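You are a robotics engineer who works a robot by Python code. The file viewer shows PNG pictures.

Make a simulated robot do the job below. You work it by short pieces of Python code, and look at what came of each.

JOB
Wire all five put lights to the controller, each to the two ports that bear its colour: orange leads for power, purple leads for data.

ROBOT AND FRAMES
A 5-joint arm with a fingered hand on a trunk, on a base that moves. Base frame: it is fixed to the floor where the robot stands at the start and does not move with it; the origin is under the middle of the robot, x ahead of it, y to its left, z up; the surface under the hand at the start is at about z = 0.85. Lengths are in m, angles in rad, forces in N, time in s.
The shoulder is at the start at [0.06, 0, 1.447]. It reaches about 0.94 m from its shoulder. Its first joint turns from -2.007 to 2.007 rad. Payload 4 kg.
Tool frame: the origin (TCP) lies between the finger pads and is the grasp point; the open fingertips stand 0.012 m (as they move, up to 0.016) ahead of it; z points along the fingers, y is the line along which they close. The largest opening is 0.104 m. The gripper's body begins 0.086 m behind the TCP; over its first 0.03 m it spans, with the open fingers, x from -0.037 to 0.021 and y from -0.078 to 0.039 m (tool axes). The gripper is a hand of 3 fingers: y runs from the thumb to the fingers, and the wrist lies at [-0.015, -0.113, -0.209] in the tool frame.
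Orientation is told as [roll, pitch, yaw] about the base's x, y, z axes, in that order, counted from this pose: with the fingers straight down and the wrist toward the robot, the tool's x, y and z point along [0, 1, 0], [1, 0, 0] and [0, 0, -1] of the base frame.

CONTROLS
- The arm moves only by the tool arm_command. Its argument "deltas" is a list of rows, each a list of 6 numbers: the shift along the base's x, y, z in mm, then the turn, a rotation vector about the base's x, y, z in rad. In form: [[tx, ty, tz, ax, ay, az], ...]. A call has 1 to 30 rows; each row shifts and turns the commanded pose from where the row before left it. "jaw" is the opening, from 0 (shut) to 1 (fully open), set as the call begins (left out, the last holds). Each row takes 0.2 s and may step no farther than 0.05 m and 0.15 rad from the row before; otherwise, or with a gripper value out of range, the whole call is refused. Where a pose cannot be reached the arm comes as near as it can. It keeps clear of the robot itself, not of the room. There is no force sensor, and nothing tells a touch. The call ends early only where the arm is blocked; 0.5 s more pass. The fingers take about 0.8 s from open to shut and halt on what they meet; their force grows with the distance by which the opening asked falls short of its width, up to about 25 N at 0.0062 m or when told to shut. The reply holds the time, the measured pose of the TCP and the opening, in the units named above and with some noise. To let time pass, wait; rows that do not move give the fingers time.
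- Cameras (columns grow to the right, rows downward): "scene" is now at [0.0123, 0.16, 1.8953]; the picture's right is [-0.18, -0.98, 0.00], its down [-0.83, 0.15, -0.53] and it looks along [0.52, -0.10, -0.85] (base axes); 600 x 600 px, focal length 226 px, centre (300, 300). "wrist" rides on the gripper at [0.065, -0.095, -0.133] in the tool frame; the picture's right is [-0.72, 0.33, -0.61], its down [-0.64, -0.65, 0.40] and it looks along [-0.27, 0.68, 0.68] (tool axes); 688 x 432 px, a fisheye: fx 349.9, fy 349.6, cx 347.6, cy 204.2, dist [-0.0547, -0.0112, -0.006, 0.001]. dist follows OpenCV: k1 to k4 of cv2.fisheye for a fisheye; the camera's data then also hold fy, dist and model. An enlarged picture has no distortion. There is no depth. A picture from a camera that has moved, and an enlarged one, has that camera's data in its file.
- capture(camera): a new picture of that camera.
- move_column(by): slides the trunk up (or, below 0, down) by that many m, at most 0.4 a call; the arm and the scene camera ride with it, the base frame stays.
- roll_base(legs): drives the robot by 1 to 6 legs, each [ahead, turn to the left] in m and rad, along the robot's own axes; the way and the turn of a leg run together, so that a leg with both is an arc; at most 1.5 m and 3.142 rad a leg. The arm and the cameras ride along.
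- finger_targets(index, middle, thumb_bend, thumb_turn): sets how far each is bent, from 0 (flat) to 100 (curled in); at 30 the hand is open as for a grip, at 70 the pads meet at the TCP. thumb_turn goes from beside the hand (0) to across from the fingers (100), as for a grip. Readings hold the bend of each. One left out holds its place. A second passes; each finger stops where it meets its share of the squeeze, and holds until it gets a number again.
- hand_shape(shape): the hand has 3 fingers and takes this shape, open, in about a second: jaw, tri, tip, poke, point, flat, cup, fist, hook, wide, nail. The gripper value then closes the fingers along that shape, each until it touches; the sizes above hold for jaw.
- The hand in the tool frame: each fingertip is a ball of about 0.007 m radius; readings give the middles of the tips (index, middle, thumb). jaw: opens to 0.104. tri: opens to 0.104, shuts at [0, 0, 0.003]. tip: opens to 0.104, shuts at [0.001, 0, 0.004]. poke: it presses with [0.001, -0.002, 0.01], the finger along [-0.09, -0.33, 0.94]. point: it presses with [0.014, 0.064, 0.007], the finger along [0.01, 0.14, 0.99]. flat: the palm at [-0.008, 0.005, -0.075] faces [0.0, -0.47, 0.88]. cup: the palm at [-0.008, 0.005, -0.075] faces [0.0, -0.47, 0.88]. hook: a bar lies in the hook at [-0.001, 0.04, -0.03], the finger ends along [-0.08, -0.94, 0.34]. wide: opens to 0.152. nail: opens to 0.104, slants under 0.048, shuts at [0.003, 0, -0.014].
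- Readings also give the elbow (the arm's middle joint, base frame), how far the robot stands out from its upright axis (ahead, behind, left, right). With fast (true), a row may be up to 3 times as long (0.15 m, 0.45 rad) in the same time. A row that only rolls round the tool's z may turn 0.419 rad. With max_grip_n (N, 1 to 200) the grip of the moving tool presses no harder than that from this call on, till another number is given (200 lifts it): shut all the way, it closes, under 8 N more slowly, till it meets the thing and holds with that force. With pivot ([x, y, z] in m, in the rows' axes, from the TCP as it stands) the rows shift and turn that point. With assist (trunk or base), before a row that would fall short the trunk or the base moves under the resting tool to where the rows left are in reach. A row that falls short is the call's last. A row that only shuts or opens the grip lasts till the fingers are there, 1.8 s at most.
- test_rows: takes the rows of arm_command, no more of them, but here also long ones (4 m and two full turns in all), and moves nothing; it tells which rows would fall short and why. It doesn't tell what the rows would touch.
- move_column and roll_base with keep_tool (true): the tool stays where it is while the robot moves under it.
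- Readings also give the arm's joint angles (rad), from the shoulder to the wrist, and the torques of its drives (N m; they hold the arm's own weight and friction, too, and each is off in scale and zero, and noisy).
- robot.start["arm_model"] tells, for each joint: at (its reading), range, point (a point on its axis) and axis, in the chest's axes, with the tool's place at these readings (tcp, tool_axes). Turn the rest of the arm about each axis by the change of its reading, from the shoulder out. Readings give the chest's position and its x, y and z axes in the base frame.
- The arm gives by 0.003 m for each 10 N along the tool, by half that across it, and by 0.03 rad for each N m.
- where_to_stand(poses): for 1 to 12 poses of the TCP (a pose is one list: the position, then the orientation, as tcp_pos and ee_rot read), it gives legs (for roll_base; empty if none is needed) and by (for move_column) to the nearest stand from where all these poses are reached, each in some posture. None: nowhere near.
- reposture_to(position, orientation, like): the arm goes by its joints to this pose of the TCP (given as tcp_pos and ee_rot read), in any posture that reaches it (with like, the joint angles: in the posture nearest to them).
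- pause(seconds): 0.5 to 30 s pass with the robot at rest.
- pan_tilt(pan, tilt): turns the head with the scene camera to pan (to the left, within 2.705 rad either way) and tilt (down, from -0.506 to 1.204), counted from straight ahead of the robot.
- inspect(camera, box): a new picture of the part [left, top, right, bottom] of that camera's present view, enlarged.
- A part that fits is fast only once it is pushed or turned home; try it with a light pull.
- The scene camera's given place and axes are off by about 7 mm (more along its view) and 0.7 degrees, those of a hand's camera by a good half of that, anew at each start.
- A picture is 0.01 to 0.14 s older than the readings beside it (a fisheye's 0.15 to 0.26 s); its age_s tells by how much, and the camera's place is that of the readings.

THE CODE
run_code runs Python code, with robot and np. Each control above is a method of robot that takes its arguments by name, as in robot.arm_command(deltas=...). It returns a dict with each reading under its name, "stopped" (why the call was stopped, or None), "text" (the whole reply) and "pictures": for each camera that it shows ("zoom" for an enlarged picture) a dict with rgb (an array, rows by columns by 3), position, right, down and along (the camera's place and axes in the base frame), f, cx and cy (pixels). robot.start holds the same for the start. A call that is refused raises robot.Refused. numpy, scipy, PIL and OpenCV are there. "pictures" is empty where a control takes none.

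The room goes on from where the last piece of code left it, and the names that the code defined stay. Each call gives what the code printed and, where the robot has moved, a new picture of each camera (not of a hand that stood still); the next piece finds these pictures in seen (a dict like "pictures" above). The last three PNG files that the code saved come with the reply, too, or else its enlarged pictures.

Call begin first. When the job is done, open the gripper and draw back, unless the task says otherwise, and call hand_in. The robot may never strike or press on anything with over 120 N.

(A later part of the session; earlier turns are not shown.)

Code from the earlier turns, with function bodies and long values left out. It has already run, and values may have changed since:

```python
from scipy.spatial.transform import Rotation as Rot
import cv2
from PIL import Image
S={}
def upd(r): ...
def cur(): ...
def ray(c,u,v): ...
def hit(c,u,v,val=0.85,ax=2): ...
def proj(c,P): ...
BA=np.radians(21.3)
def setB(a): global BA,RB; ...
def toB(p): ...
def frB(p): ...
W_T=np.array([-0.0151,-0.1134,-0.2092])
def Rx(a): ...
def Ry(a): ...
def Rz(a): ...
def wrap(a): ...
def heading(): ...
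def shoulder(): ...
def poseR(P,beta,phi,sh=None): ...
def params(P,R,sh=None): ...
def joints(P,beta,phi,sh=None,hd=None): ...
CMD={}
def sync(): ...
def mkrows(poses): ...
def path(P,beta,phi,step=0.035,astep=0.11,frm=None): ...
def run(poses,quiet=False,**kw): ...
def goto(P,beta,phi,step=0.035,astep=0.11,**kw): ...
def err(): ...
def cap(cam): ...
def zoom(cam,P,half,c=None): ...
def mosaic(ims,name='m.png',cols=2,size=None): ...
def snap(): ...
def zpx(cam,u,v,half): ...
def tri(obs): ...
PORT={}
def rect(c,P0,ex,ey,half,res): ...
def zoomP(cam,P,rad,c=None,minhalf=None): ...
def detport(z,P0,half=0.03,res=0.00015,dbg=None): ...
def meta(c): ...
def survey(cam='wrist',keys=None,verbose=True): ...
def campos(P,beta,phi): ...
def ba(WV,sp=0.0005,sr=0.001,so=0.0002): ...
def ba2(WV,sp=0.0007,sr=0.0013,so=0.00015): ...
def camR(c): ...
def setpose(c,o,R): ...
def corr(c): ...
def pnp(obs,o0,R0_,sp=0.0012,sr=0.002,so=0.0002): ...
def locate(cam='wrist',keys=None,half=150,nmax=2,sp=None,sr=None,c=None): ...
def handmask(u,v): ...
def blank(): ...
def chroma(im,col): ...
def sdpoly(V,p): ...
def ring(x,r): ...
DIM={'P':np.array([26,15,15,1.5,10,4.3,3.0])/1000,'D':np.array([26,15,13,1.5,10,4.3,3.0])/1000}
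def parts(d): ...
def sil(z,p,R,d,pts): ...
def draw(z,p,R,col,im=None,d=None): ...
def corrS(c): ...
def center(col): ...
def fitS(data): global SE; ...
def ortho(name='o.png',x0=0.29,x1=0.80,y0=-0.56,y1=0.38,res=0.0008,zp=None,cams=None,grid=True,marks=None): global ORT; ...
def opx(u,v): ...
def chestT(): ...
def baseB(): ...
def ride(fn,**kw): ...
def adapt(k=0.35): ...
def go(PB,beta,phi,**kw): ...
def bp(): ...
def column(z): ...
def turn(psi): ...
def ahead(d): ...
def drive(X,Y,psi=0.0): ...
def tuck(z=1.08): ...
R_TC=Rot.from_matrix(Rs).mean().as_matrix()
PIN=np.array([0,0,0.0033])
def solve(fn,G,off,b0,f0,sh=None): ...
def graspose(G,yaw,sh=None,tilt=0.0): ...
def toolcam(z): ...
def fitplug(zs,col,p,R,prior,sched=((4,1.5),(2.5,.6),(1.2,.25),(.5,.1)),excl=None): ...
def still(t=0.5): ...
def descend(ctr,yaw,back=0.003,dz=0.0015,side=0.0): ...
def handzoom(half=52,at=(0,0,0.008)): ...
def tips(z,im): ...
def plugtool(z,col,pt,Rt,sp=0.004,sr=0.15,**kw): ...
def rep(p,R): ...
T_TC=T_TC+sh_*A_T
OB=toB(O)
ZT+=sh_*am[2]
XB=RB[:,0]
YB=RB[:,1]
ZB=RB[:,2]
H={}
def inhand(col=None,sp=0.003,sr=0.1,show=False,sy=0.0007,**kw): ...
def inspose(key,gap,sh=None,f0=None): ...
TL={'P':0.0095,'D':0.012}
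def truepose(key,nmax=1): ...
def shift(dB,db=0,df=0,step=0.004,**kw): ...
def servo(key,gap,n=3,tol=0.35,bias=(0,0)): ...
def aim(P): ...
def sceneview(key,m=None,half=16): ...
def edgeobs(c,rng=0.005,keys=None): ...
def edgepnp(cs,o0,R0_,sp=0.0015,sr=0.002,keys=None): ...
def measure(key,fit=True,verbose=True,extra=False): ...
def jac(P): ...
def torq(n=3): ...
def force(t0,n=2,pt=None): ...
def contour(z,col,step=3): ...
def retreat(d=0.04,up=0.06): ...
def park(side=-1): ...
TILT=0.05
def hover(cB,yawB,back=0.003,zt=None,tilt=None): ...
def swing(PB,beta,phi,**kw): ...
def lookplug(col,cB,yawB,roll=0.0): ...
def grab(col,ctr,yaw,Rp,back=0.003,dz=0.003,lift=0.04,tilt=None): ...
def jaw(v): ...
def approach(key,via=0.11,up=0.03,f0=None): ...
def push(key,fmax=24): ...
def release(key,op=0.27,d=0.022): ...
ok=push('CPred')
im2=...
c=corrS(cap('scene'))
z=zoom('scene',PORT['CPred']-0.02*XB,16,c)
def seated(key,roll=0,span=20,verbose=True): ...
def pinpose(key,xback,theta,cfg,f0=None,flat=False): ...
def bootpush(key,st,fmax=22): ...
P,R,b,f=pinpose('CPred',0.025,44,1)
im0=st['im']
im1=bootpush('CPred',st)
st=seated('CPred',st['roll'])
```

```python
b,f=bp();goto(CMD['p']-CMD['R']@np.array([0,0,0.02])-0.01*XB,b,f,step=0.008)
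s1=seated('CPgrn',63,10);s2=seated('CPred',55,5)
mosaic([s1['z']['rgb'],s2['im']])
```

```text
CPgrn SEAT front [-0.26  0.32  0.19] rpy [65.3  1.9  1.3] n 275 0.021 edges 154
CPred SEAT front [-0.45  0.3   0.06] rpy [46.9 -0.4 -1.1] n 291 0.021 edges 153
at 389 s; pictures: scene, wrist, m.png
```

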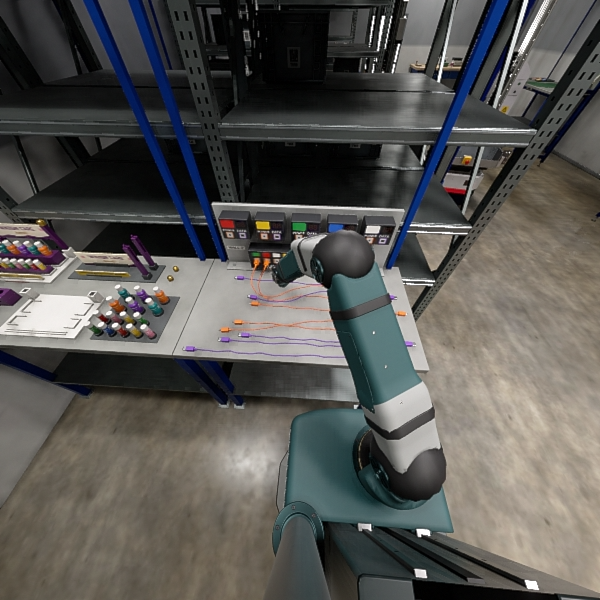

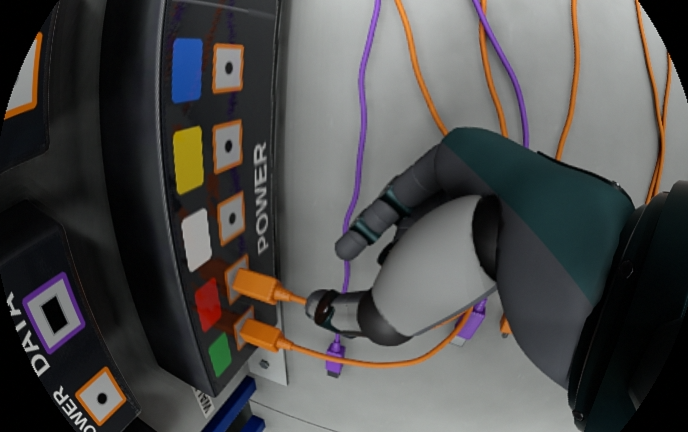

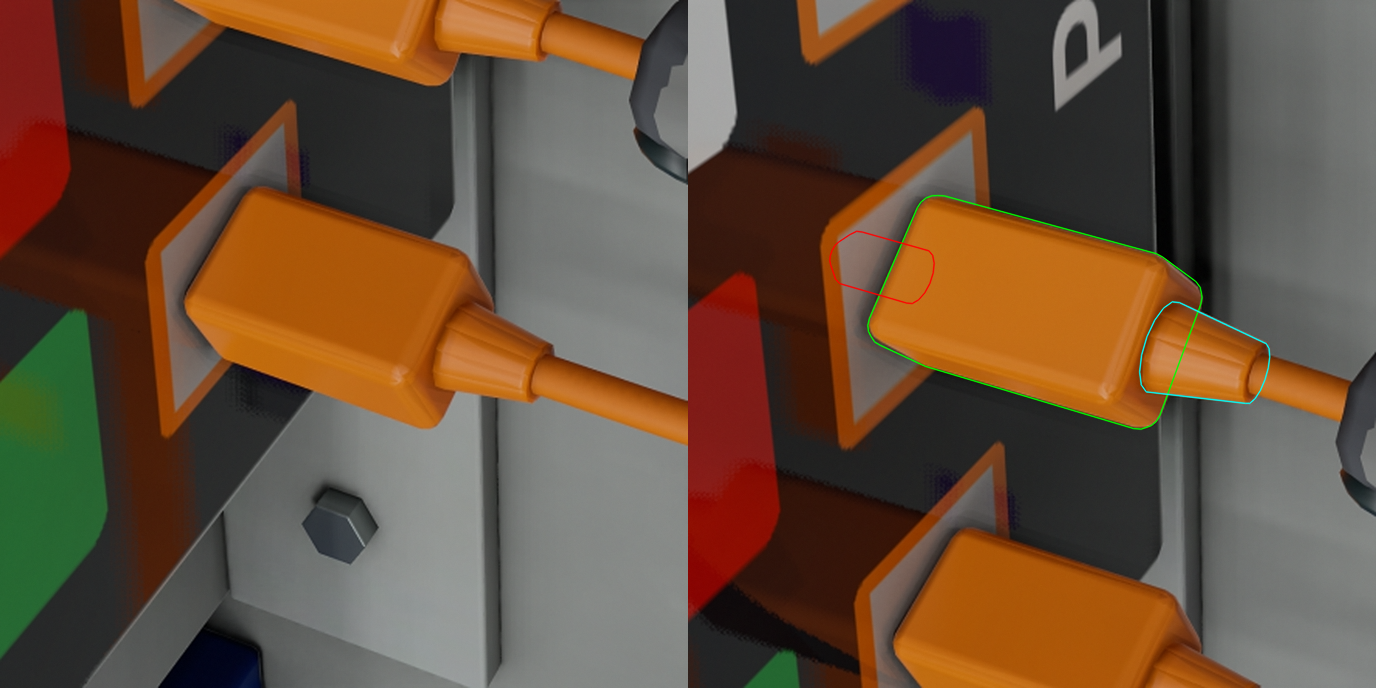

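```python
def pick(col,cB,yawdeg,back=0.003,op=0.26,**kw):
    jaw(op);g=hover(cB,np.radians(yawdeg),back)
    ctr,yaw,im,Rp,i=lookplug(col,cB,np.radians(yawdeg));H['look']=im
    assert i['n']>120,'poor fit'
    grab(col,ctr,yaw,Rp,back,**kw)
    assert 0.009<S['gripper_width']<0.0165 and H['n']>110,'poor grip'
def push1(key,fstop=11.5):
    L=TL[H['col']]*1000;t0=torq(4);H['t0']=t0;tot=0;checked=False;Fp=0;snap=False
    n=toB(CMD['R']@(PIN-H['pt']))[1:];n=n/np.linalg.norm(n);done=np.zeros(2);F=np.zeros(3)
    for k in range(24):
        want=-n*F[0]*0.13      # side force that balances the pinch's offset from the axis
        e=want-F[1:];lat=np.clip(e*0.00025*(np.abs(e)>0.6),-0.0005,0.0005) if (checked or F[0]<2.5) else np.zeros(2)
        shift([0.0015,*lat]);tot+=1.5;F=force(t0,2);print(tot,F.round(1),end=' | ')
        if not checked and (F[0]>3.5 or tot>=9):
            print();m=measure(key)
            if m['tip'][0]<1.5:
                if F[0]<6 and tot<12:continue
                print('NOT IN');shift([-tot/1000,0,0]);return False
            checked=True
        if checked and F[0]>fstop:break
    print();m=measure(key);H['m']=m
    shift([-F[0]*0.00045,0,0]);return m['tip'][0]>3
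def finish(key,op=0.24):
    jaw(op);still();b,f=bp();goto(CMD['p']-CMD['R']@np.array([0,0,0.024]),b,f,step=0.005)
    st=seated(key,H['m']['ang'][0] if key[1]=='P' else 0);ims=[st['im']]
    if st['n']<120:print('poor seat fit');mosaic(ims);return False
    ims.append(bootpush(key,st,fmax=20))
    b,f=bp();goto(CMD['p']-CMD['R']@np.array([0,0,0.015]),b,f,step=0.008)
    st=seated(key,st['roll'] if key[1]=='P' else 0,10);ims.append(st['im']);mosaic(ims,cols=3,size=420)
    return st['front'][0]>-0.8 and st['n']>150
retreat(0.01,0.06)
pick('P',[0.471,0.119],90)
p=toB(CMD['p']);go([0.52,0.07,0.95],*bp(),step=0.02)
approach('CPwht',via=0.13)
m=servo('CPwht',0.0025,tol=0.45);rep(H['pt'],H['Rt'])
ok=push1('CPwht');print(ok)
if ok:print(finish('CPwht'))
else:Image.fromarray(H['im']).save('v.png')
```

```text
grasp theta 41.6 cfg 1 q [-0.7547  0.7831  0.      2.0251  0.     -0.5605  1.0178] cam z 1.012
plug [0.47   0.1163 0.8558] yaw 91.2 tilt [-0.7 -1.1] 175 0.022
down to -0.0005 F [-0.5 -0.8 -4.6]
expected [11.4634 -0.2675 16.1341]
[11.8683  0.2617 16.9147] n 212 0.021 width 0.0123
held: theta 39.6 skew -0.6 roll 0.8 pinch in plug frame [-16.671    0.6874   4.1324]
roll 61.0 e 0.0 q [-0.4382  0.877   0.      1.4186  0.      0.2594  2.5458] cam [ 0.6916 -0.0849  1.0851]
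tip [-14.71   0.45   0.27] front [-24.21   0.36   0.29] rpy [59.8  0.1  0.5] edges 74 0.55 fit 224 off [-2.3  0.5 -0.6]
tip [-2.59 -0.37 -0.54] front [-12.09  -0.37  -0.54] rpy [59.6  0.  -0. ] edges 78 0.8 fit 224 off [-2.3  0.2 -1.4]
tip [-2.82  0.4  -1.44] front [-12.31   0.62  -1.01] rpy [60.4  2.6 -1.4] edges 78 0.76 fit 217 off [-2.1  1.4 -1.6]
tip [-2.69 -0.46 -0.83] front [-12.17  -0.24  -0.37] rpy [60.4  2.8 -1.3] edges 78 0.75 fit 216 off [-2.3  0.9 -2.3]
held: theta 40.5 skew 1.0 roll -0.8 pinch in plug frame [-17.0248  -0.0376   3.1944]
1.5 [-0.3 -0.2  0.4] | 3.0 [-0.4 -0.2  0.4] | 4.5 [-0.1 -0.2  1.9] | 6.0 [0.4 1.6 2.4] | 7.5 [ 0.2 -0.4  0.1] | 9.0 [1.5 0.4 1.2] | 
tip [ 2.67  1.15 -1.46] front [-6.77  0.15 -1.07] rpy [64.1  2.3  6. ] edges 77 0.74 fit 174 off [-2.8  0.2 -1.8]
10.5 [3.2 0.7 0.4] | 12.0 [4.6 0.8 0.6] | 13.5 [6.9 1.  0.1] | 15.0 [8.2 0.9 0. ] | 16.5 [10.6  1.4 -0.3] | 18.0 [13.3  2.3 -1. ] | 
tip [ 4.57  1.49 -1.87] front [-4.83  0.17 -1.49] rpy [63.   2.3  8. ] edges 73 0.78 fit 169 off [-8.3 -0.6 -1.1]
True
CPwht SEAT front [-5.19 -0.1  -0.39] rpy [61.  -0.5  4.6] n 221 0.025 edges 95
boot width 0.0014 [ 0.5  0.  -0.4]
1.5 [2.4 0.  0.3] | 3.0 [4.6 0.4 0.2] | 4.5 [ 7.5  1.3 -0.2] | 6.0 [8.5 1.3 0.5] | 7.5 [8.5 1.4 0.4] | 9.0 [9.1 2.  0.2] | 10.5 [9.9 1.2 1.1] | 12.0 [11.8  1.4  1.2] | 13.5 [14.7  1.9  2.4] | 15.0 [16.7  1.6  1.9] | 16.5 [18.6  1.8  2.1] | 18.0 [21.1  2.5  2.3] | 
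CPwht SEAT front [-4.94  0.19 -0.23] rpy [56.3  0.2  1.9] n 277 0.022 edges 106
False
at 479 s; pictures: scene, wrist, m.png
```

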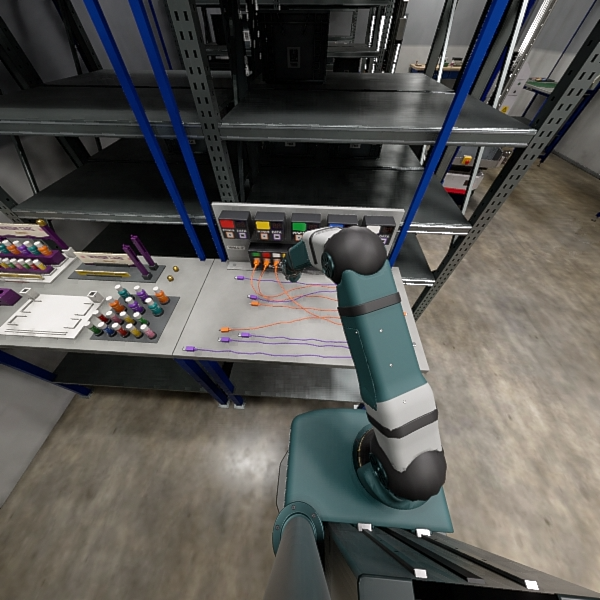

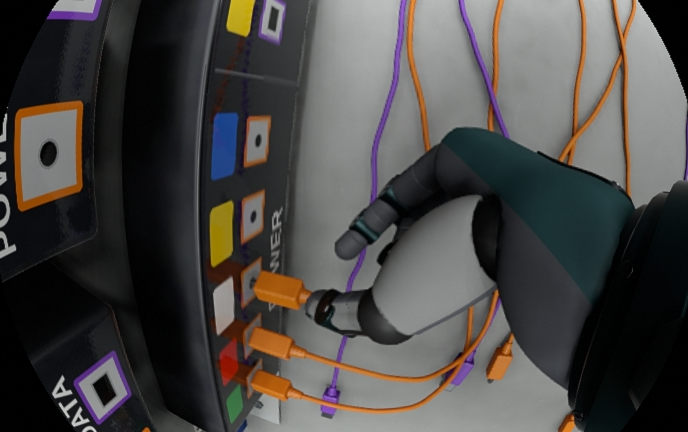

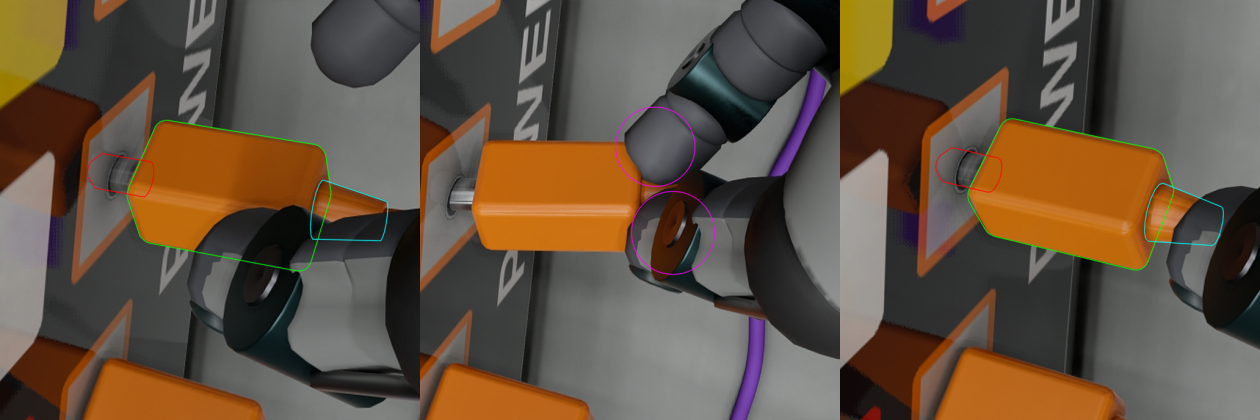

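```python
m=H['m'];z=H['z']
Rp=RB@Rz(np.radians(m['ang'][2]))@Ry(np.radians(m['ang'][1]))@Rx(np.radians(m['ang'][0]));pw=PORT['CPwht']+frB(m['front']/1000)
pt0=m['R'].T@(pw-m['P']);Rt0=m['R'].T@Rp;ims=[]
for dd in (0,-0.003):
    v=pt0-T_TC;v/=np.linalg.norm(v)
    p,R,i=plugtool(z,'P',pt0+dd*v,Rt0,sp=0.005,sr=0.2)
    Rw=m['R']@R;print(p*1000,toB(m['P']+m['R']@p-PORT['CPwht'])*1000,np.degrees(Rot.from_matrix(RB.T@Rw).as_euler('xyz')),i)
    ims.append(draw(z,p,R,'P'))
st=seated('CPwht',56,10);z=st['z']
p,R,i=fitplug([z],'P',st['p'],st['R'],lambda p,R:np.r_[(p-st['p'])/0.005],sched=((1.5,.4),(.8,.2),(.5,.1)));print(toB(p-PORT['CPwht'])*1000,np.degrees(Rot.from_matrix(RB.T@R).as_euler('xyz')),i)
im=ims[0];C=contour(H['z'],'P')[0]
for u,v in C:cv2.circle(im,(int(u),int(v)),1,(0,0,255),-1)
mosaic([im,draw(z,p,R,'P')])
```

```text
[ 6.8387 -1.2751 14.2446] [-4.9735 -0.0352 -1.035 ] [62.8502  2.4531  8.0628] {'n': 169, 'med': 0.03, 'sd': array([ 0.1701,  0.2897,  0.4025, 17.494 , 14.9093, 21.3648]), 'cost': np.float64(4.302349878136831)}
[ 6.8509 -1.296  14.217 ] [-4.9812 -0.05   -1.0024] [62.8148  2.4377  8.0569] {'n': 169, 'med': 0.029, 'sd': array([ 0.1703,  0.2897,  0.4021, 17.6136, 14.9085, 21.3427]), 'cost': np.float64(4.418071481376153)}
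CPwht SEAT front [-4.95  0.19 -0.23] rpy [56.4  0.1  1.8] n 279 0.024 edges 106
[-4.7394  0.4765 -0.67  ] [57.0023  0.0788  1.8288] {'n': 280, 'med': 0.023, 'sd': array([ 0.1015,  0.3557,  0.4615, 14.8508, 13.6865, 10.0275]), 'cost': np.float64(4.338762583248688)}
at 479 s; pictures: scene, wrist, m.png
```

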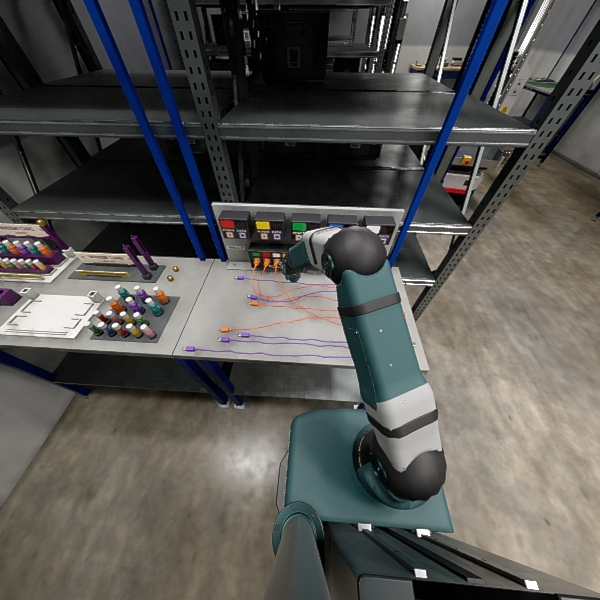

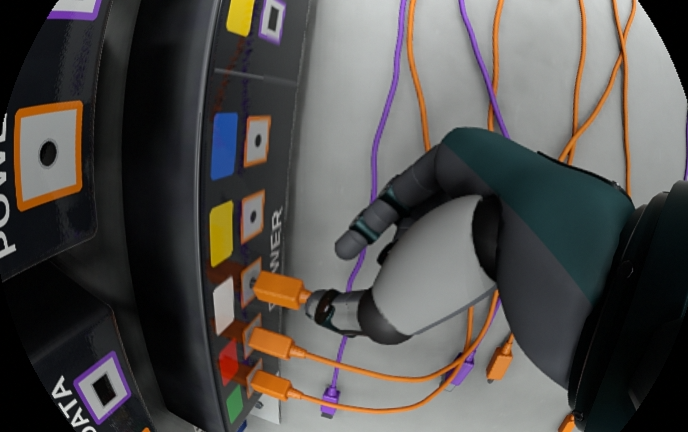

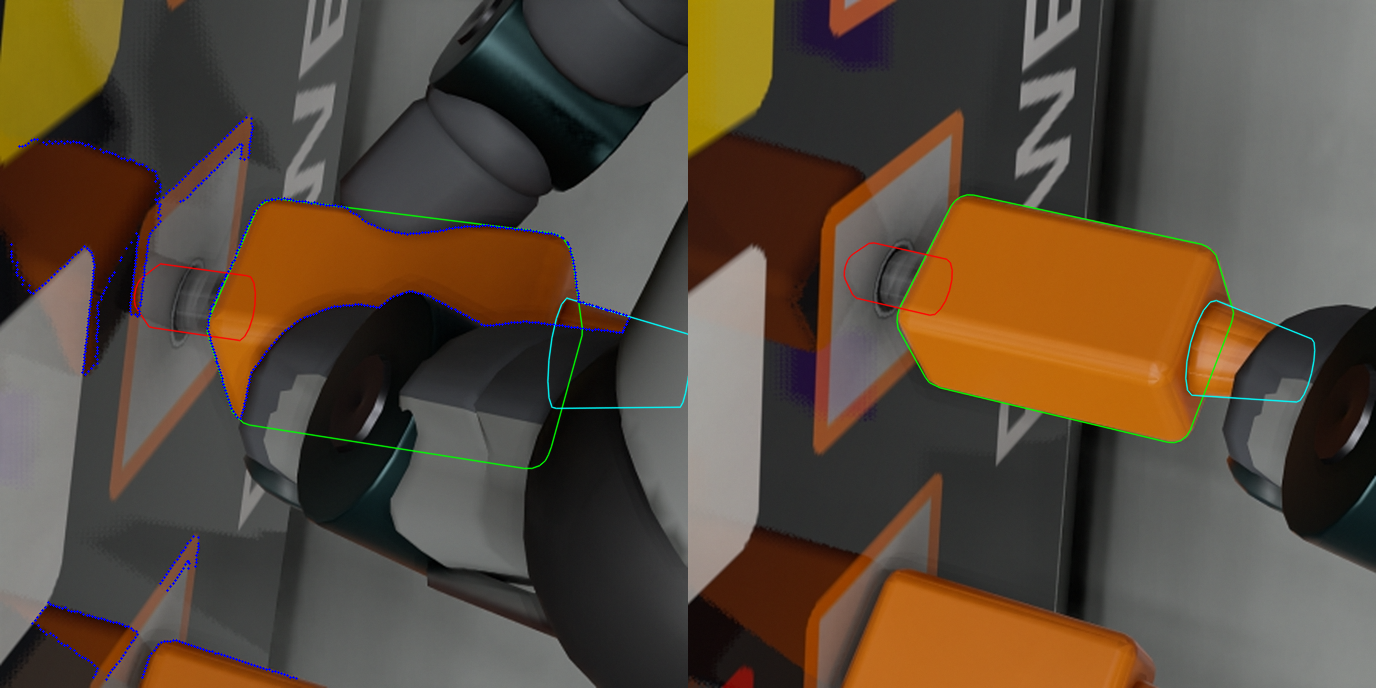

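```python
DIM['P']=DIM['P']*0.995;DIM['D']=DIM['D']*0.996
TR={}
def track(key,verbose=True,half=60):
    """plug with its tip in the hole: depth and tilt"""
    col=key[1];c=cap('wrist');cc=corr(c);p,R=cur()
    z=zoom('wrist',PORT[key]-0.016*XB,half,cc)
    o,Rc,i=edgepnp([c,z],cc['position'],camR(cc),sp=0.002,sr=0.003);z=setpose(z,o,Rc)
    pts=contour(z,col,6)[0];best=None
    for dyw,dpt in((0,0),(.1,0),(-.1,0),(0,.1),(0,-.1)):
        R0_=RB@Rz(dyw)@Ry(dpt)@RB.T@TR['R']
        for dx in np.arange(max(-11,TR['x']-2),0.6,0.7):
            p0=PORT[key]+dx/1000*R0_[:,0];sc=np.exp(-(sil(z,p0,R0_,DIM[col],pts)/0.5)**2).sum()*(1 if dyw==dpt==0 else 0.9)
            if best is None or sc>best[0]:best=(sc,p0,R0_)
    _,p0,R0_=best
    def pr(p,R):
        mo=toB(p+R[:,0]*((PORT[key]-p)@XB)/(R[:,0]@XB)-PORT[key]);w=toB(Rot.from_matrix(R@R0_.T).as_rotvec())
        return np.r_[((p-p0)@XB)/0.004,mo[1:]/0.0004,w/[0.15 if col=='P' else 0.06,0.12,0.12]]
    p,R,j=fitplug([z],col,p0,R0_,pr,sched=((1.5,.4),(.8,.2),(.5,.1)))
    e=toB(p-PORT[key])*1000;rpy=np.degrees(Rot.from_matrix(RB.T@R).as_euler('xyz'))
    if j['n']>110:TR.update(R=R,x=e[0])
    TR['im']=draw(z,p,R,col)
    if verbose:print('   x',round(e[0],2),'rpy',rpy.round(1),'n',j['n'])
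    return e[0],rpy,j['n']
def drivein(key,lever,fmax,t0,step=0.003,maxn=16):
    lat=np.zeros(2);F=np.zeros(3);x=-9
    for k in range(maxn):
        adv=step if F[0]<fmax-3 else 0.0012
        if np.abs(lat).max()>0.0017 and x<-1:adv=0.0005
        shift([adv,*lat]);F=force(t0,2);print(round(adv*1000,1),(lat*1000).round(1),'F',F.round(1),end='')
        x,rpy,n=track(key)
        lat=np.clip(0.7*lever*np.tan(np.radians([rpy[2],-rpy[1]])),-0.002,0.002)*(np.abs([rpy[2],rpy[1]])>1.0) if n>110 else np.zeros(2)
        if x>-0.8 and n>110 and F[0]>11:return True,F
        if F[0]>fmax:break
    return False,F
def bootpush(key,st,fmax=26):
    b,f=bp();R=CMD['R'];G=st['p']-0.0365*XB;G=G+((PORT[key]-G)@YB)*YB+((PORT[key]-G)@ZB)*ZB-st['off']
    H['pt']=PIN+[0,-0.0007,0];ut=R.T@XB;H['Rt']=R.T@RB;TR.update(R=st['R'],x=st['front'][0])
    P,R,b,f,e=solve(lambda R:R@ut-XB,G,H['pt'],b,f)
    jaw(0.2);goto(P-R@np.array([0,0,0.02]),b,f,step=0.006);goto(P,b,f,step=0.005);t0=torq(4)
    upd(robot.arm_command(deltas=[[0]*6],jaw=0.0,max_grip_n=20));still();print('boot width',S['gripper_width'])
    ok,F=drivein(key,0.032,fmax,t0);im=TR['im']
    shift([-max(F[0],0)*0.0006,0,0]);upd(robot.arm_command(deltas=[[0]*6],jaw=0.22,max_grip_n=200));still()
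    b,f=bp();goto(CMD['p']-CMD['R']@np.array([0,0,0.015]),b,f,step=0.005)
    return im
st=seated('CPwht',56,10);im1=bootpush('CPwht',st)
b,f=bp();goto(CMD['p']-CMD['R']@np.array([0,0,0.015]),b,f,step=0.008);st=seated('CPwht',st['roll'],10);mosaic([im1,st['im']],size=500)
```

```text
CPwht SEAT front [-5.09 -0.01  0.05] rpy [57.2 -0.   1.8] n 280 0.021 edges 106
boot width 0.0036
3.0 [0. 0.] F [6.  0.4 0.1]   x -5.15 rpy [55.7  0.2  1.9] n 242
3.0 [ 0.7 -0. ] F [8.7 0.8 1. ]   x -4.87 rpy [55.8 -1.2  0.9] n 244
3.0 [0.  0.5] F [10.4  1.1  1.5]   x -4.07 rpy [56.  -3.2 -0.5] n 236
3.0 [-0.   1.2] F [8.3 1.2 2.3]   x -0.49 rpy [52.7 -0.9  0.3] n 231
3.0 [0. 0.] F [12.2  1.2  1.7]   x -0.05 rpy [51.9  0.5  0.7] n 221
CPwht SEAT front [0.06 0.25 0.07] rpy [52.9  0.5 -0.2] n 317 0.028 edges 102
at 499 s; pictures: scene, wrist, m.png
```

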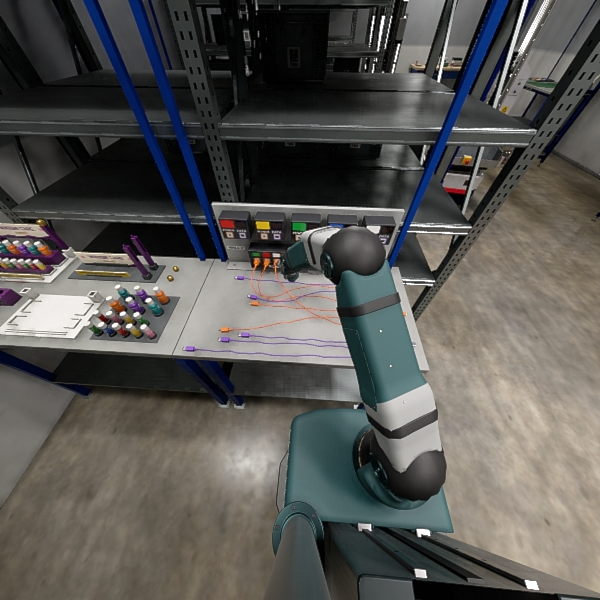

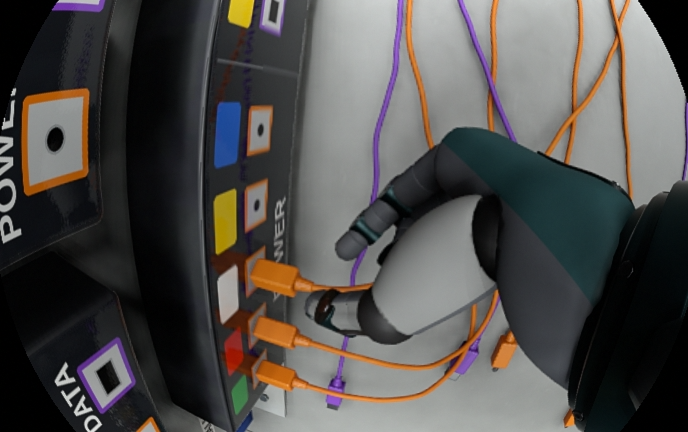

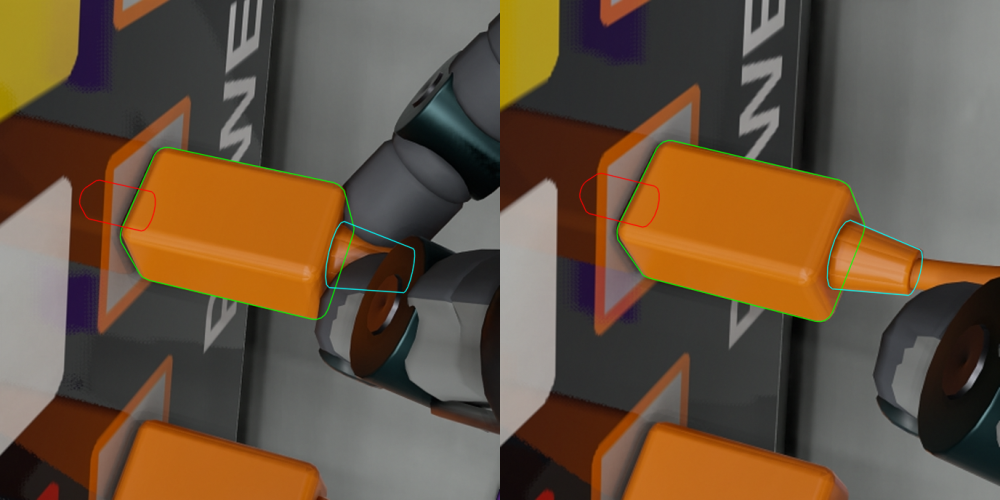

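```python
def insert(key):
    L=TL[H['col']]*1000;t0=torq(4);H['t0']=t0;tot=0
    for k in range(10):
        shift([0.0015,0,0]);tot+=1.5;F=force(t0,2);print(tot,F.round(1),end=' | ')
        if F[0]>2.5 or tot>=7.5:
            print();m=measure(key)
            if m['tip'][0]>1.9:break
            if F[0]>5.5:
                print('NOT IN');shift([-tot/1000,0,0]);Image.fromarray(H['im']).save('v.png');return False
    TR.update(R=m['R']@H['Rt'],x=m['front'][0])
    lever=float((H['pt']-PIN)@H['Rt'][:,0])+0.004
    shift([0,*(np.clip(0.7*lever*np.tan(np.radians([m['ang'][2],-m['ang'][1]])),-0.0015,0.0015))])
    ok,F=drivein(key,lever,14.5,t0,step=0.0025);ims=[TR['im']]
    if ok:
        for k in range(12):
            shift([-(0.003 if F[0]>5 else 0.0015),0,0]);F=force(t0,2)
            if F[0]<-2.5:break
        print('pull',F.round(1),end='');x,_,_=track(key);shift([0.002,0,0])
    else:shift([-F[0]*0.0005,0,0])
    roll=np.degrees(Rot.from_matrix(RB.T@TR['R']).as_euler('xyz')[0]) if key[1]=='P' else 0
    jaw(0.23);still();b,f=bp();goto(CMD['p']-CMD['R']@np.array([0,0,0.026]),b,f,step=0.005)
    st=seated(key,roll,10);ims.append(st['im'])
    if st['n']>150 and st['front'][0]<-0.7:
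        ims.append(bootpush(key,st));b,f=bp();goto(CMD['p']-CMD['R']@np.array([0,0,0.015]),b,f,step=0.008)
        st=seated(key,st['roll'] if key[1]=='P' else 0,10);ims.append(st['im'])
    mosaic(ims,cols=len(ims),size=400)
    return st['front'][0]>-0.7 and st['n']>150
_inhand=inhand
def inhand(col=None,sp=0.003,sr=0.1,show=False,sy=0.0015,**kw):return _inhand(col,sp,sr,show,sy,**kw)
retreat(0.02,0.07);park();ortho()
```

```text
at 508 s; pictures: scene, wrist, o.png
```

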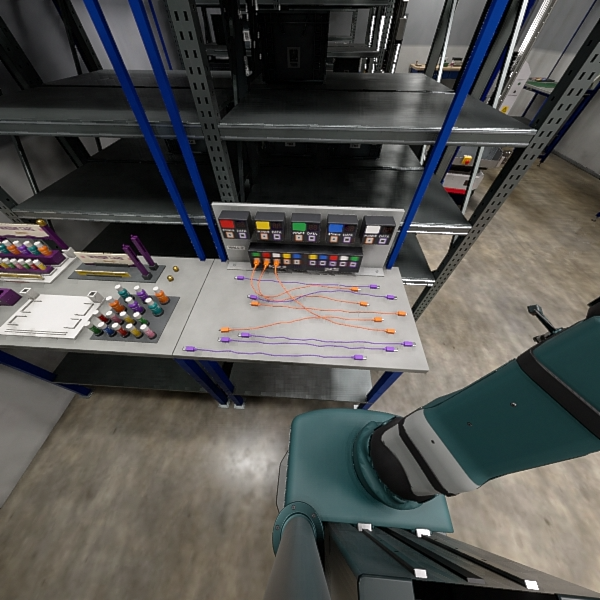

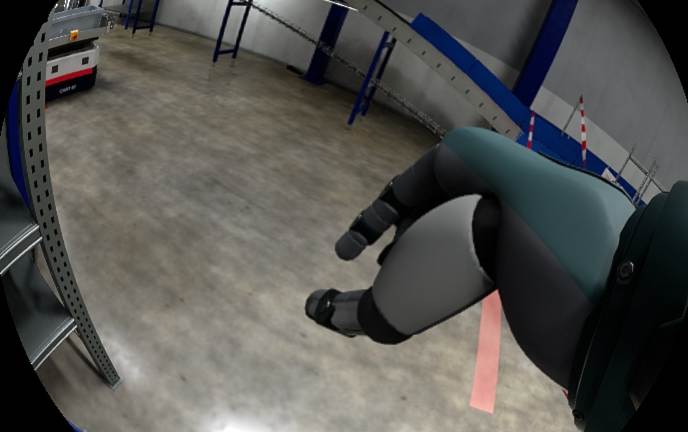

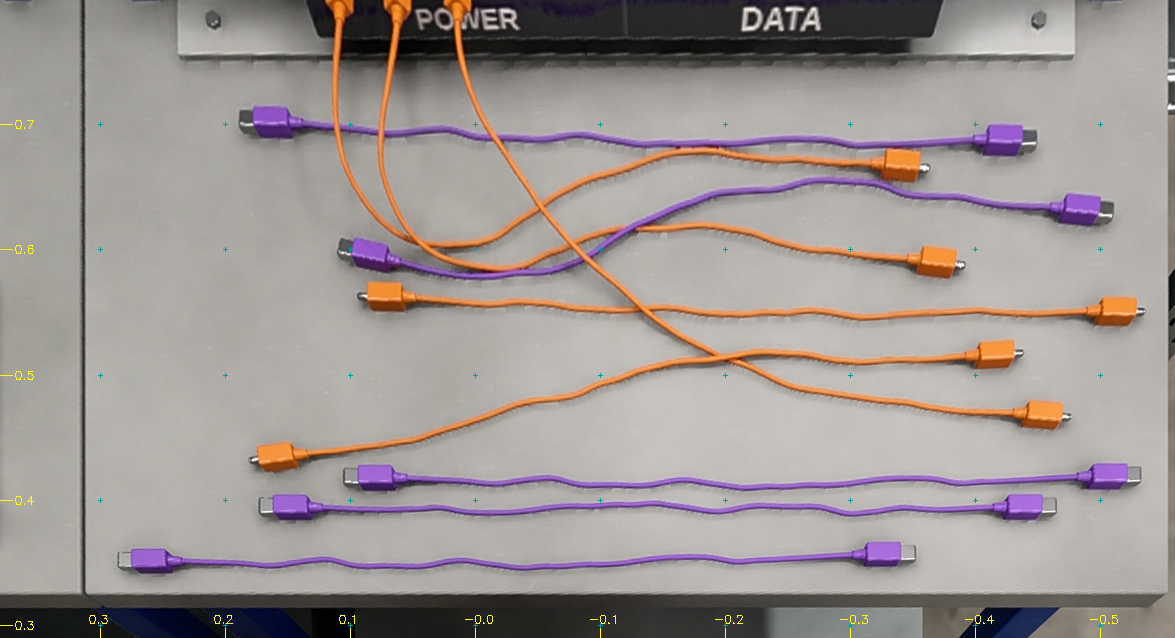

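```python
def stow():
    b,f=bp();p=toB(CMD['p']);sh=toB(shoulder());z=max(1.07,min(p[2],1.15))
    if p[2]<z-0.02:go([min(p[0],0.62),p[1],z],b,f)
    a=baseB()[2];swing([sh[0]+0.5*np.cos(a),sh[1]+0.5*np.sin(a),z],0.5,float(np.clip(f,-0.5,0.5)))
def flatpose(cB,yawdeg,h=0.0,f0=None):
    """pose that lays the held plug's centre at cB with this yaw; its roll is what the arm allows"""
    u=Rz(np.radians(yawdeg)+BA)[:,0];b,f=bp();ctr=H['pt']-0.014*H['Rt'][:,0]
    P,R,b,f,e=solve(lambda R:R@H['Rt'][:,0]-u,frB([cB[0],cB[1],ZT+0.007+h]),ctr,b,f if f0 is None else f0)
    Rp=R@H['Rt'];roll=np.degrees(np.arctan2(Rp[2,1],Rp[2,2]));return dict(P=P,b=b,f=f,roll=roll,e=e,q=joints(P,b,f))
def lay(cB,yawdeg,op=0.24):
    g=flatpose(cB,yawdeg);print('lay roll',round(g['roll'],1),g['q']);assert g['q'] is not None
    h=max(toB(CMD['p'])[2]-g['P'][2],0.02);goto(g['P']+[0,0,h],g['b'],g['f'],step=0.015,astep=0.08)
    goto(g['P']+[0,0,0.014],g['b'],g['f'],step=0.01);t0=torq(3)
    for h in np.arange(0.011,-0.003,-0.002):
        goto(g['P']+[0,0,h],g['b'],g['f']);F=force(t0,1,PIN)
        if F[2]<-1.5:break
    print('laid at',round(h,4));jaw(op);still();goto(CMD['p']+[0,0,0.04],g['b'],g['f'],step=0.008)
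stow();drive(0.0,0.17,0.0)
pick('D',[0.595,0.083],81,back=-0.003,op=0.22,lift=0.02)
for y in (75,85,90,100):print(y,flatpose([0.555,0.165],y))
mosaic([H['look'],H['im']],size=500)
```

```text
base [ 0.0015  0.1709 -0.0115] [-0.0613, 0.1612, 0.357] [-0.0602, 0.16, 1.1237]
grasp theta -1.0 cfg 1 q [ 0.1704  0.6492  0.      1.9911  0.     -0.0947 -0.031 ] cam z 1.001
plug [0.5942 0.0793 0.8581] yaw 77.3 tilt [-0.6  1. ] 84 0.016
Traceback (most recent call last):
  File "code50", line 19, in <module>
    pick('D',[0.595,0.083],81,back=-0.003,op=0.22,lift=0.02)
    ~~~~^^^^^^^^^^^^^^^^^^^^^^^^^^^^^^^^^^^^^^^^^^^^^^^^^^^^
  File "code46", line 4, in pick
    assert i['n']>120,'poor fit'
           ^^^^^^^^^^
AssertionError: poor fit
at 529 s; pictures: scene, wrist, 1101_zoom.png
```

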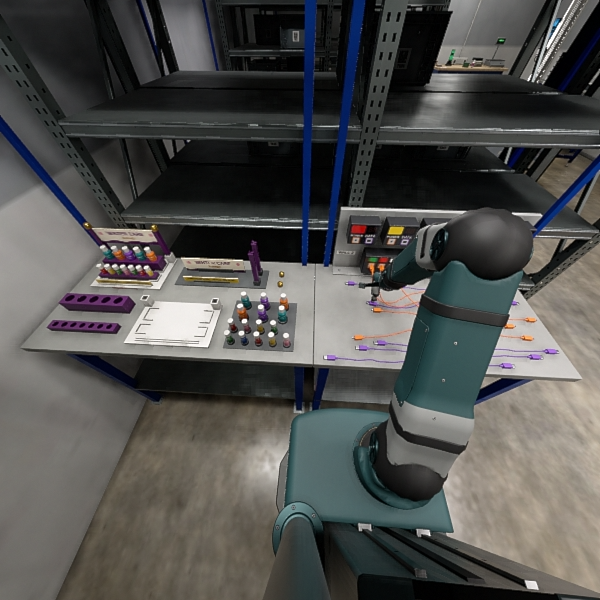

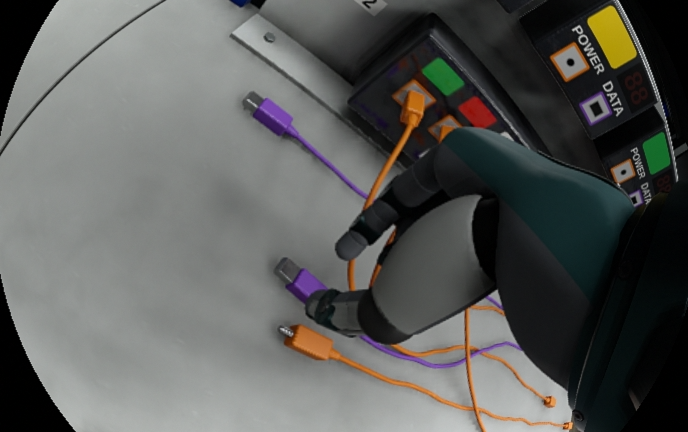

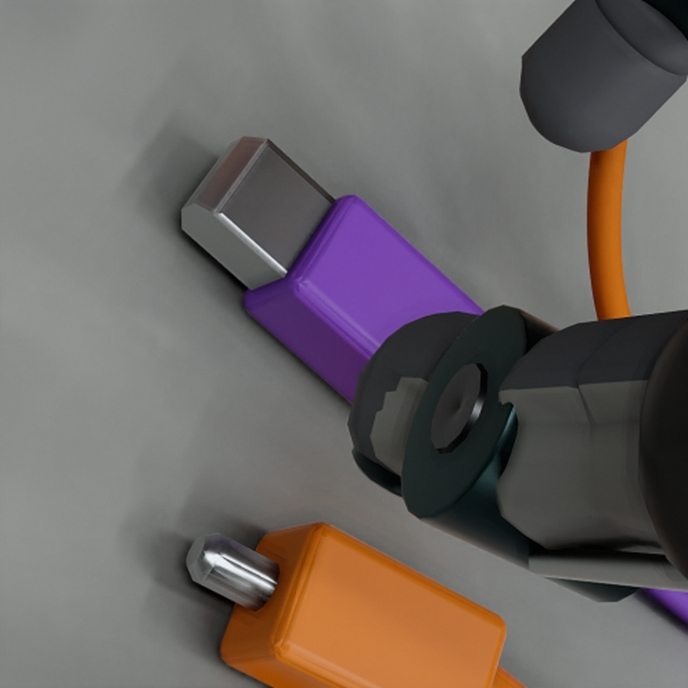

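```python
_c=toolcam(seen['wrist']);VR=ray(_c,268,255)[1]
def hover(cB,yawB,back=0.003,zt=None,tilt=None,h=0.04):
    tilt=TILT if tilt is None else tilt
    u=np.array([np.cos(yawB),np.sin(yawB),0]);G=frB(np.array([cB[0],cB[1],ZT+0.0095])-back*u)
    g=graspose(G,yawB+BA,tilt=tilt);print('grasp theta',round(g['theta'],1),'cfg',g['cfg'],'q',g['q'],'cam z',round((g['P']+g['R']@T_TC)[2],3))
    assert g['q'] is not None and g['q'][3]>0.45 and g['e']<1e-3 and (g['P']+g['R']@T_TC)[2]>ZT+0.035
    C=frB([cB[0],cB[1],ZT+0.007]);d=g['R']@VR;t=g['R']@T_TC
    if d[2]<-0.45:
        dep=max((h+t[2])/-d[2],0.19);Ph=C-t-dep*d
    else:
        d=g['R']@ray(_c,300,240)[1];Ph=C-t-0.23*d;Ph[2]=max(Ph[2],ZT+0.04)
    p=toB(CMD['p']);top=max(ZT+0.14,Ph[2]) if zt is None else zt
    if np.linalg.norm(p[:2]-toB(Ph)[:2])>0.06:
        if p[2]<top-0.01:go([p[0],p[1],top],*bp())
        swing([*toB(Ph)[:2],top],g['b'],g['f'])
    go(toB(Ph),g['b'],g['f'],step=0.02)
    return g
pick('D',[0.595,0.082],78,back=-0.007,op=0.21,lift=0.015)
for y in (75,85,90,100):print(y,flatpose([0.555,0.165],y))
mosaic([H['look'],H['im']],size=500)
```

```text
grasp theta 1.2 cfg 1 q [ 0.1693  0.6504  0.      1.9915  0.     -0.0963  0.0359] cam z 1.004
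plug [0.594  0.0825 0.8588] yaw 77.0 tilt [-1.  -0.6] 203 0.02
down to -0.0005 F [-0.7 -0.6 -1.8]
expected [ 6.9078 -0.2625  6.2695]
[ 8.6929 -0.9015  6.0979] n 83 0.061 width 0.0071
held: theta 4.1 skew -1.0 roll -0.7 pinch in plug frame [-8.988   0.1333  1.7051]
Traceback (most recent call last):
  File "code51", line 18, in <module>
    pick('D',[0.595,0.082],78,back=-0.007,op=0.21,lift=0.015)
    ~~~~^^^^^^^^^^^^^^^^^^^^^^^^^^^^^^^^^^^^^^^^^^^^^^^^^^^^^
  File "code46", line 6, in pick
    assert 0.009<S['gripper_width']<0.0165 and H['n']>110,'poor grip'
           ^^^^^^^^^^^^^^^^^^^^^^^^^^^^^^^^^^^^^^^^^^^^^^
AssertionError: poor grip
at 541 s; pictures: scene, wrist, 1107_zoom.png, 1126_zoom.png
```

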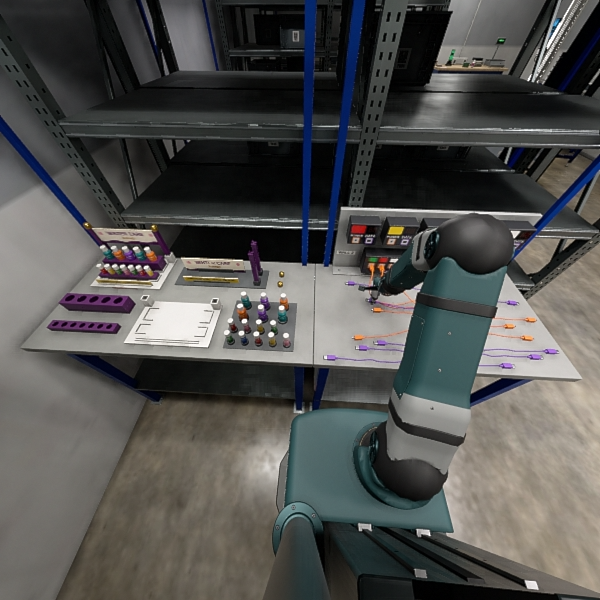

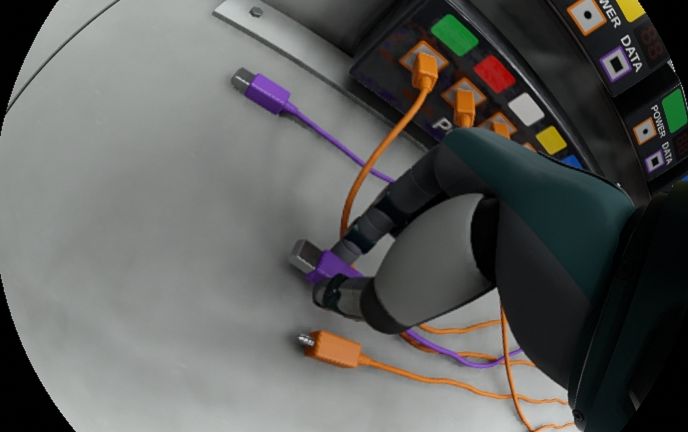

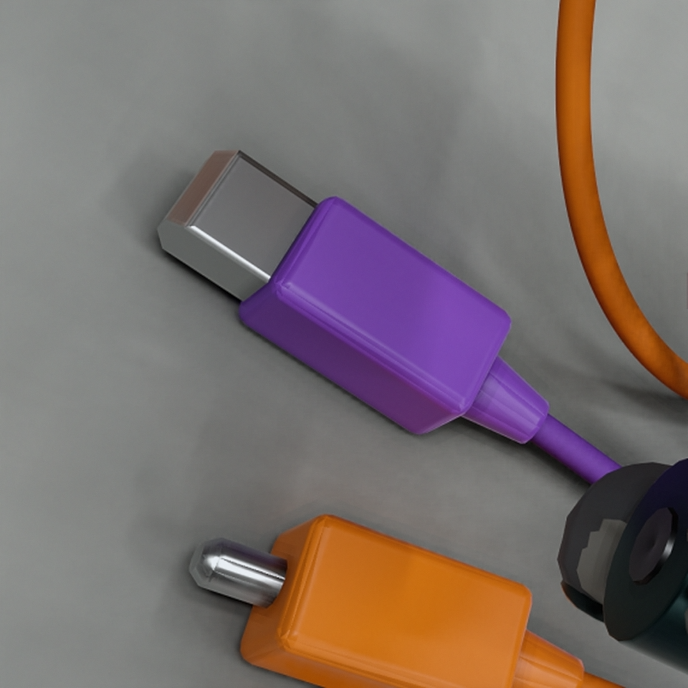

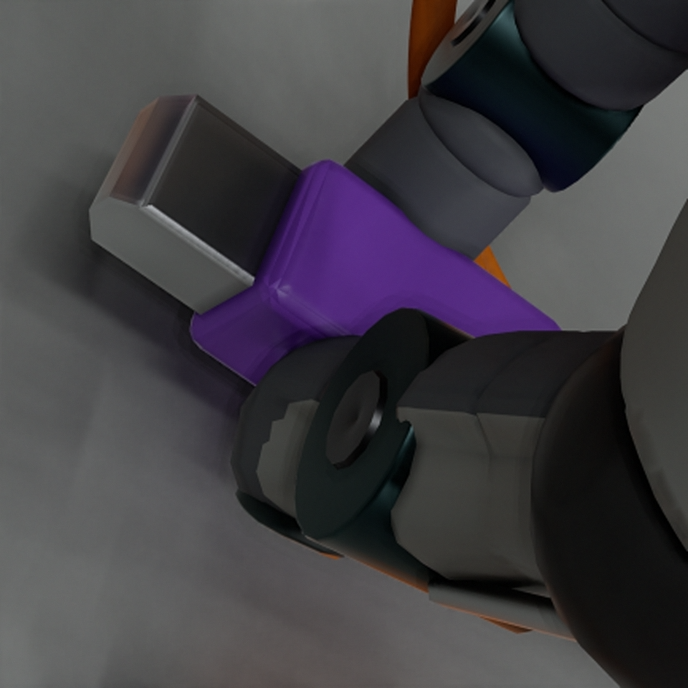

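```python
H['Rt']=Ry(-np.radians(2))@Rx(np.pi)@Rx(-TILT) if False else H['Rt']
for y in (80,90,100):print(y,flatpose([0.565,0.165],y))
lay([0.565,0.165],88);park();ortho()
```

```text
80 {'P': array([0.4688, 0.3627, 0.8618]), 'b': np.float64(1.2022777555327102), 'f': np.float64(0.1801459152952991), 'roll': np.float64(15.490799753466414), 'e': np.float64(3.1338874993346382e-15), 'q': array([0.0315, 0.6359, 0.    , 1.9461, 0.    , 0.1911, 0.1801])}
90 {'P': array([0.4691, 0.3634, 0.8526]), 'b': np.float64(3.217589510469538), 'f': np.float64(0.06090051400502503), 'roll': np.float64(130.79788759439077), 'e': np.float64(0.012414387395874527), 'q': None}
100 {'P': array([0.4691, 0.3641, 0.8596]), 'b': np.float64(1.818866686428416), 'f': np.float64(-0.13063058528268798), 'roll': np.float64(50.396722984283784), 'e': np.float64(1.3231165501803837e-11), 'q': array([ 0.0077,  0.993 ,  0.    ,  1.272 ,  0.    ,  1.1246, -0.1306])}
lay roll -48.1 [ 0.0221  1.007   0.      2.3444  0.     -1.6848  0.0541]
laid at 0.007
!! None ['out of reach, approached as far as the arm can: row 1 (row 1: joint 3 at its end (1 is at the shoulder); short by 0.022 m and 0.052 rad)']
Traceback (most recent call last):
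  File "code52", line 3, in <module>
    lay([0.565,0.165],88);park();ortho()
                          ~~~~^^
  File "code39", line 36, in park
    if run(ps)['bad']:raise RuntimeError('park')
                      ^^^^^^^^^^^^^^^^^^^^^^^^^^
RuntimeError: park
at 555 s; pictures: scene, wrist
```

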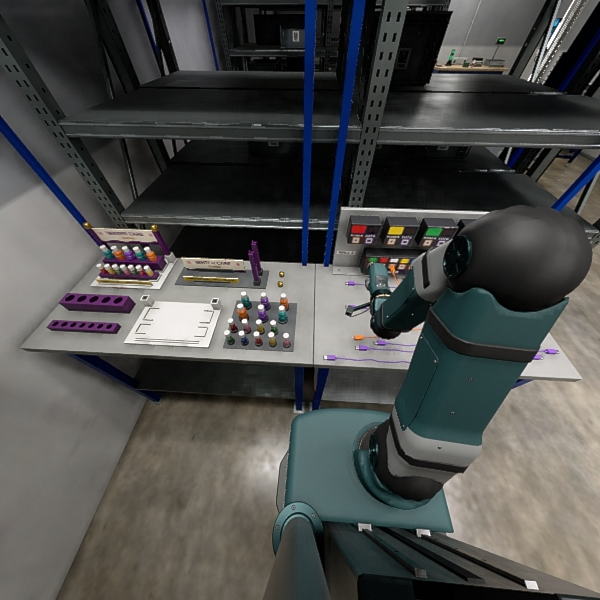

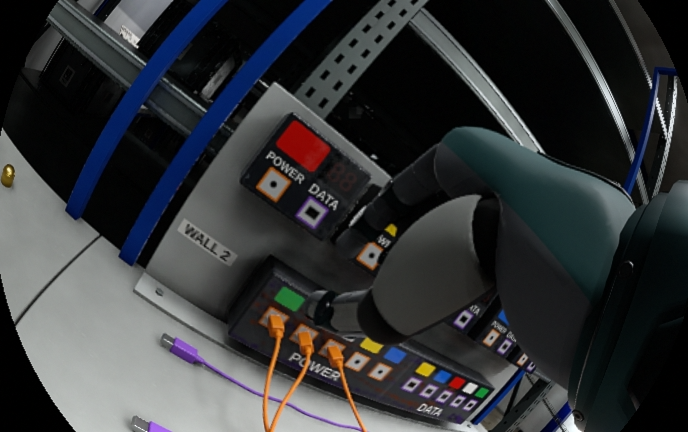

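```python
print(S['joint angles'],toB(cur()[0]),bp())
_path=path
def path(P,beta,phi,step=0.035,astep=0.11,frm=None):
    out=_path(P,beta,phi,step,astep,frm)
    for Pi,Ri in out:
        b,f,_=params(Pi,Ri);q=joints(Pi,b,f)
        if q is None or not(0.3<q[3]<2.6) or abs(q[5])>2.0 or abs(q[0])>1.95 or abs(f)>3.0:raise RuntimeError(f'joint limit {q} at {toB(Pi)}')
        W=toB(Pi+Ri@W_T);C=toB(Pi+Ri@T_TC)
        if (W[2]<ZT+0.075 and W[0]>0.25) or C[2]<ZT+0.033 or C[0]>OB[0]-0.028 or W[0]>OB[0]-0.07:raise RuntimeError(f'clearance wrist {W} cam {C}')
    return out
p=toB(CMD['p']);run(_path(frB([0.62,p[1],1.05]),0.6,0.1));adapt();park();ortho()
```

```text
[0.066, 0.283, 0.0, 2.559, 0.0, -1.154, 0.07] [0.5601 0.1496 1.0485] (np.float64(0.11628901199876958), np.float64(0.06922573649360642))
at 562 s; pictures: scene, wrist, o.png
```

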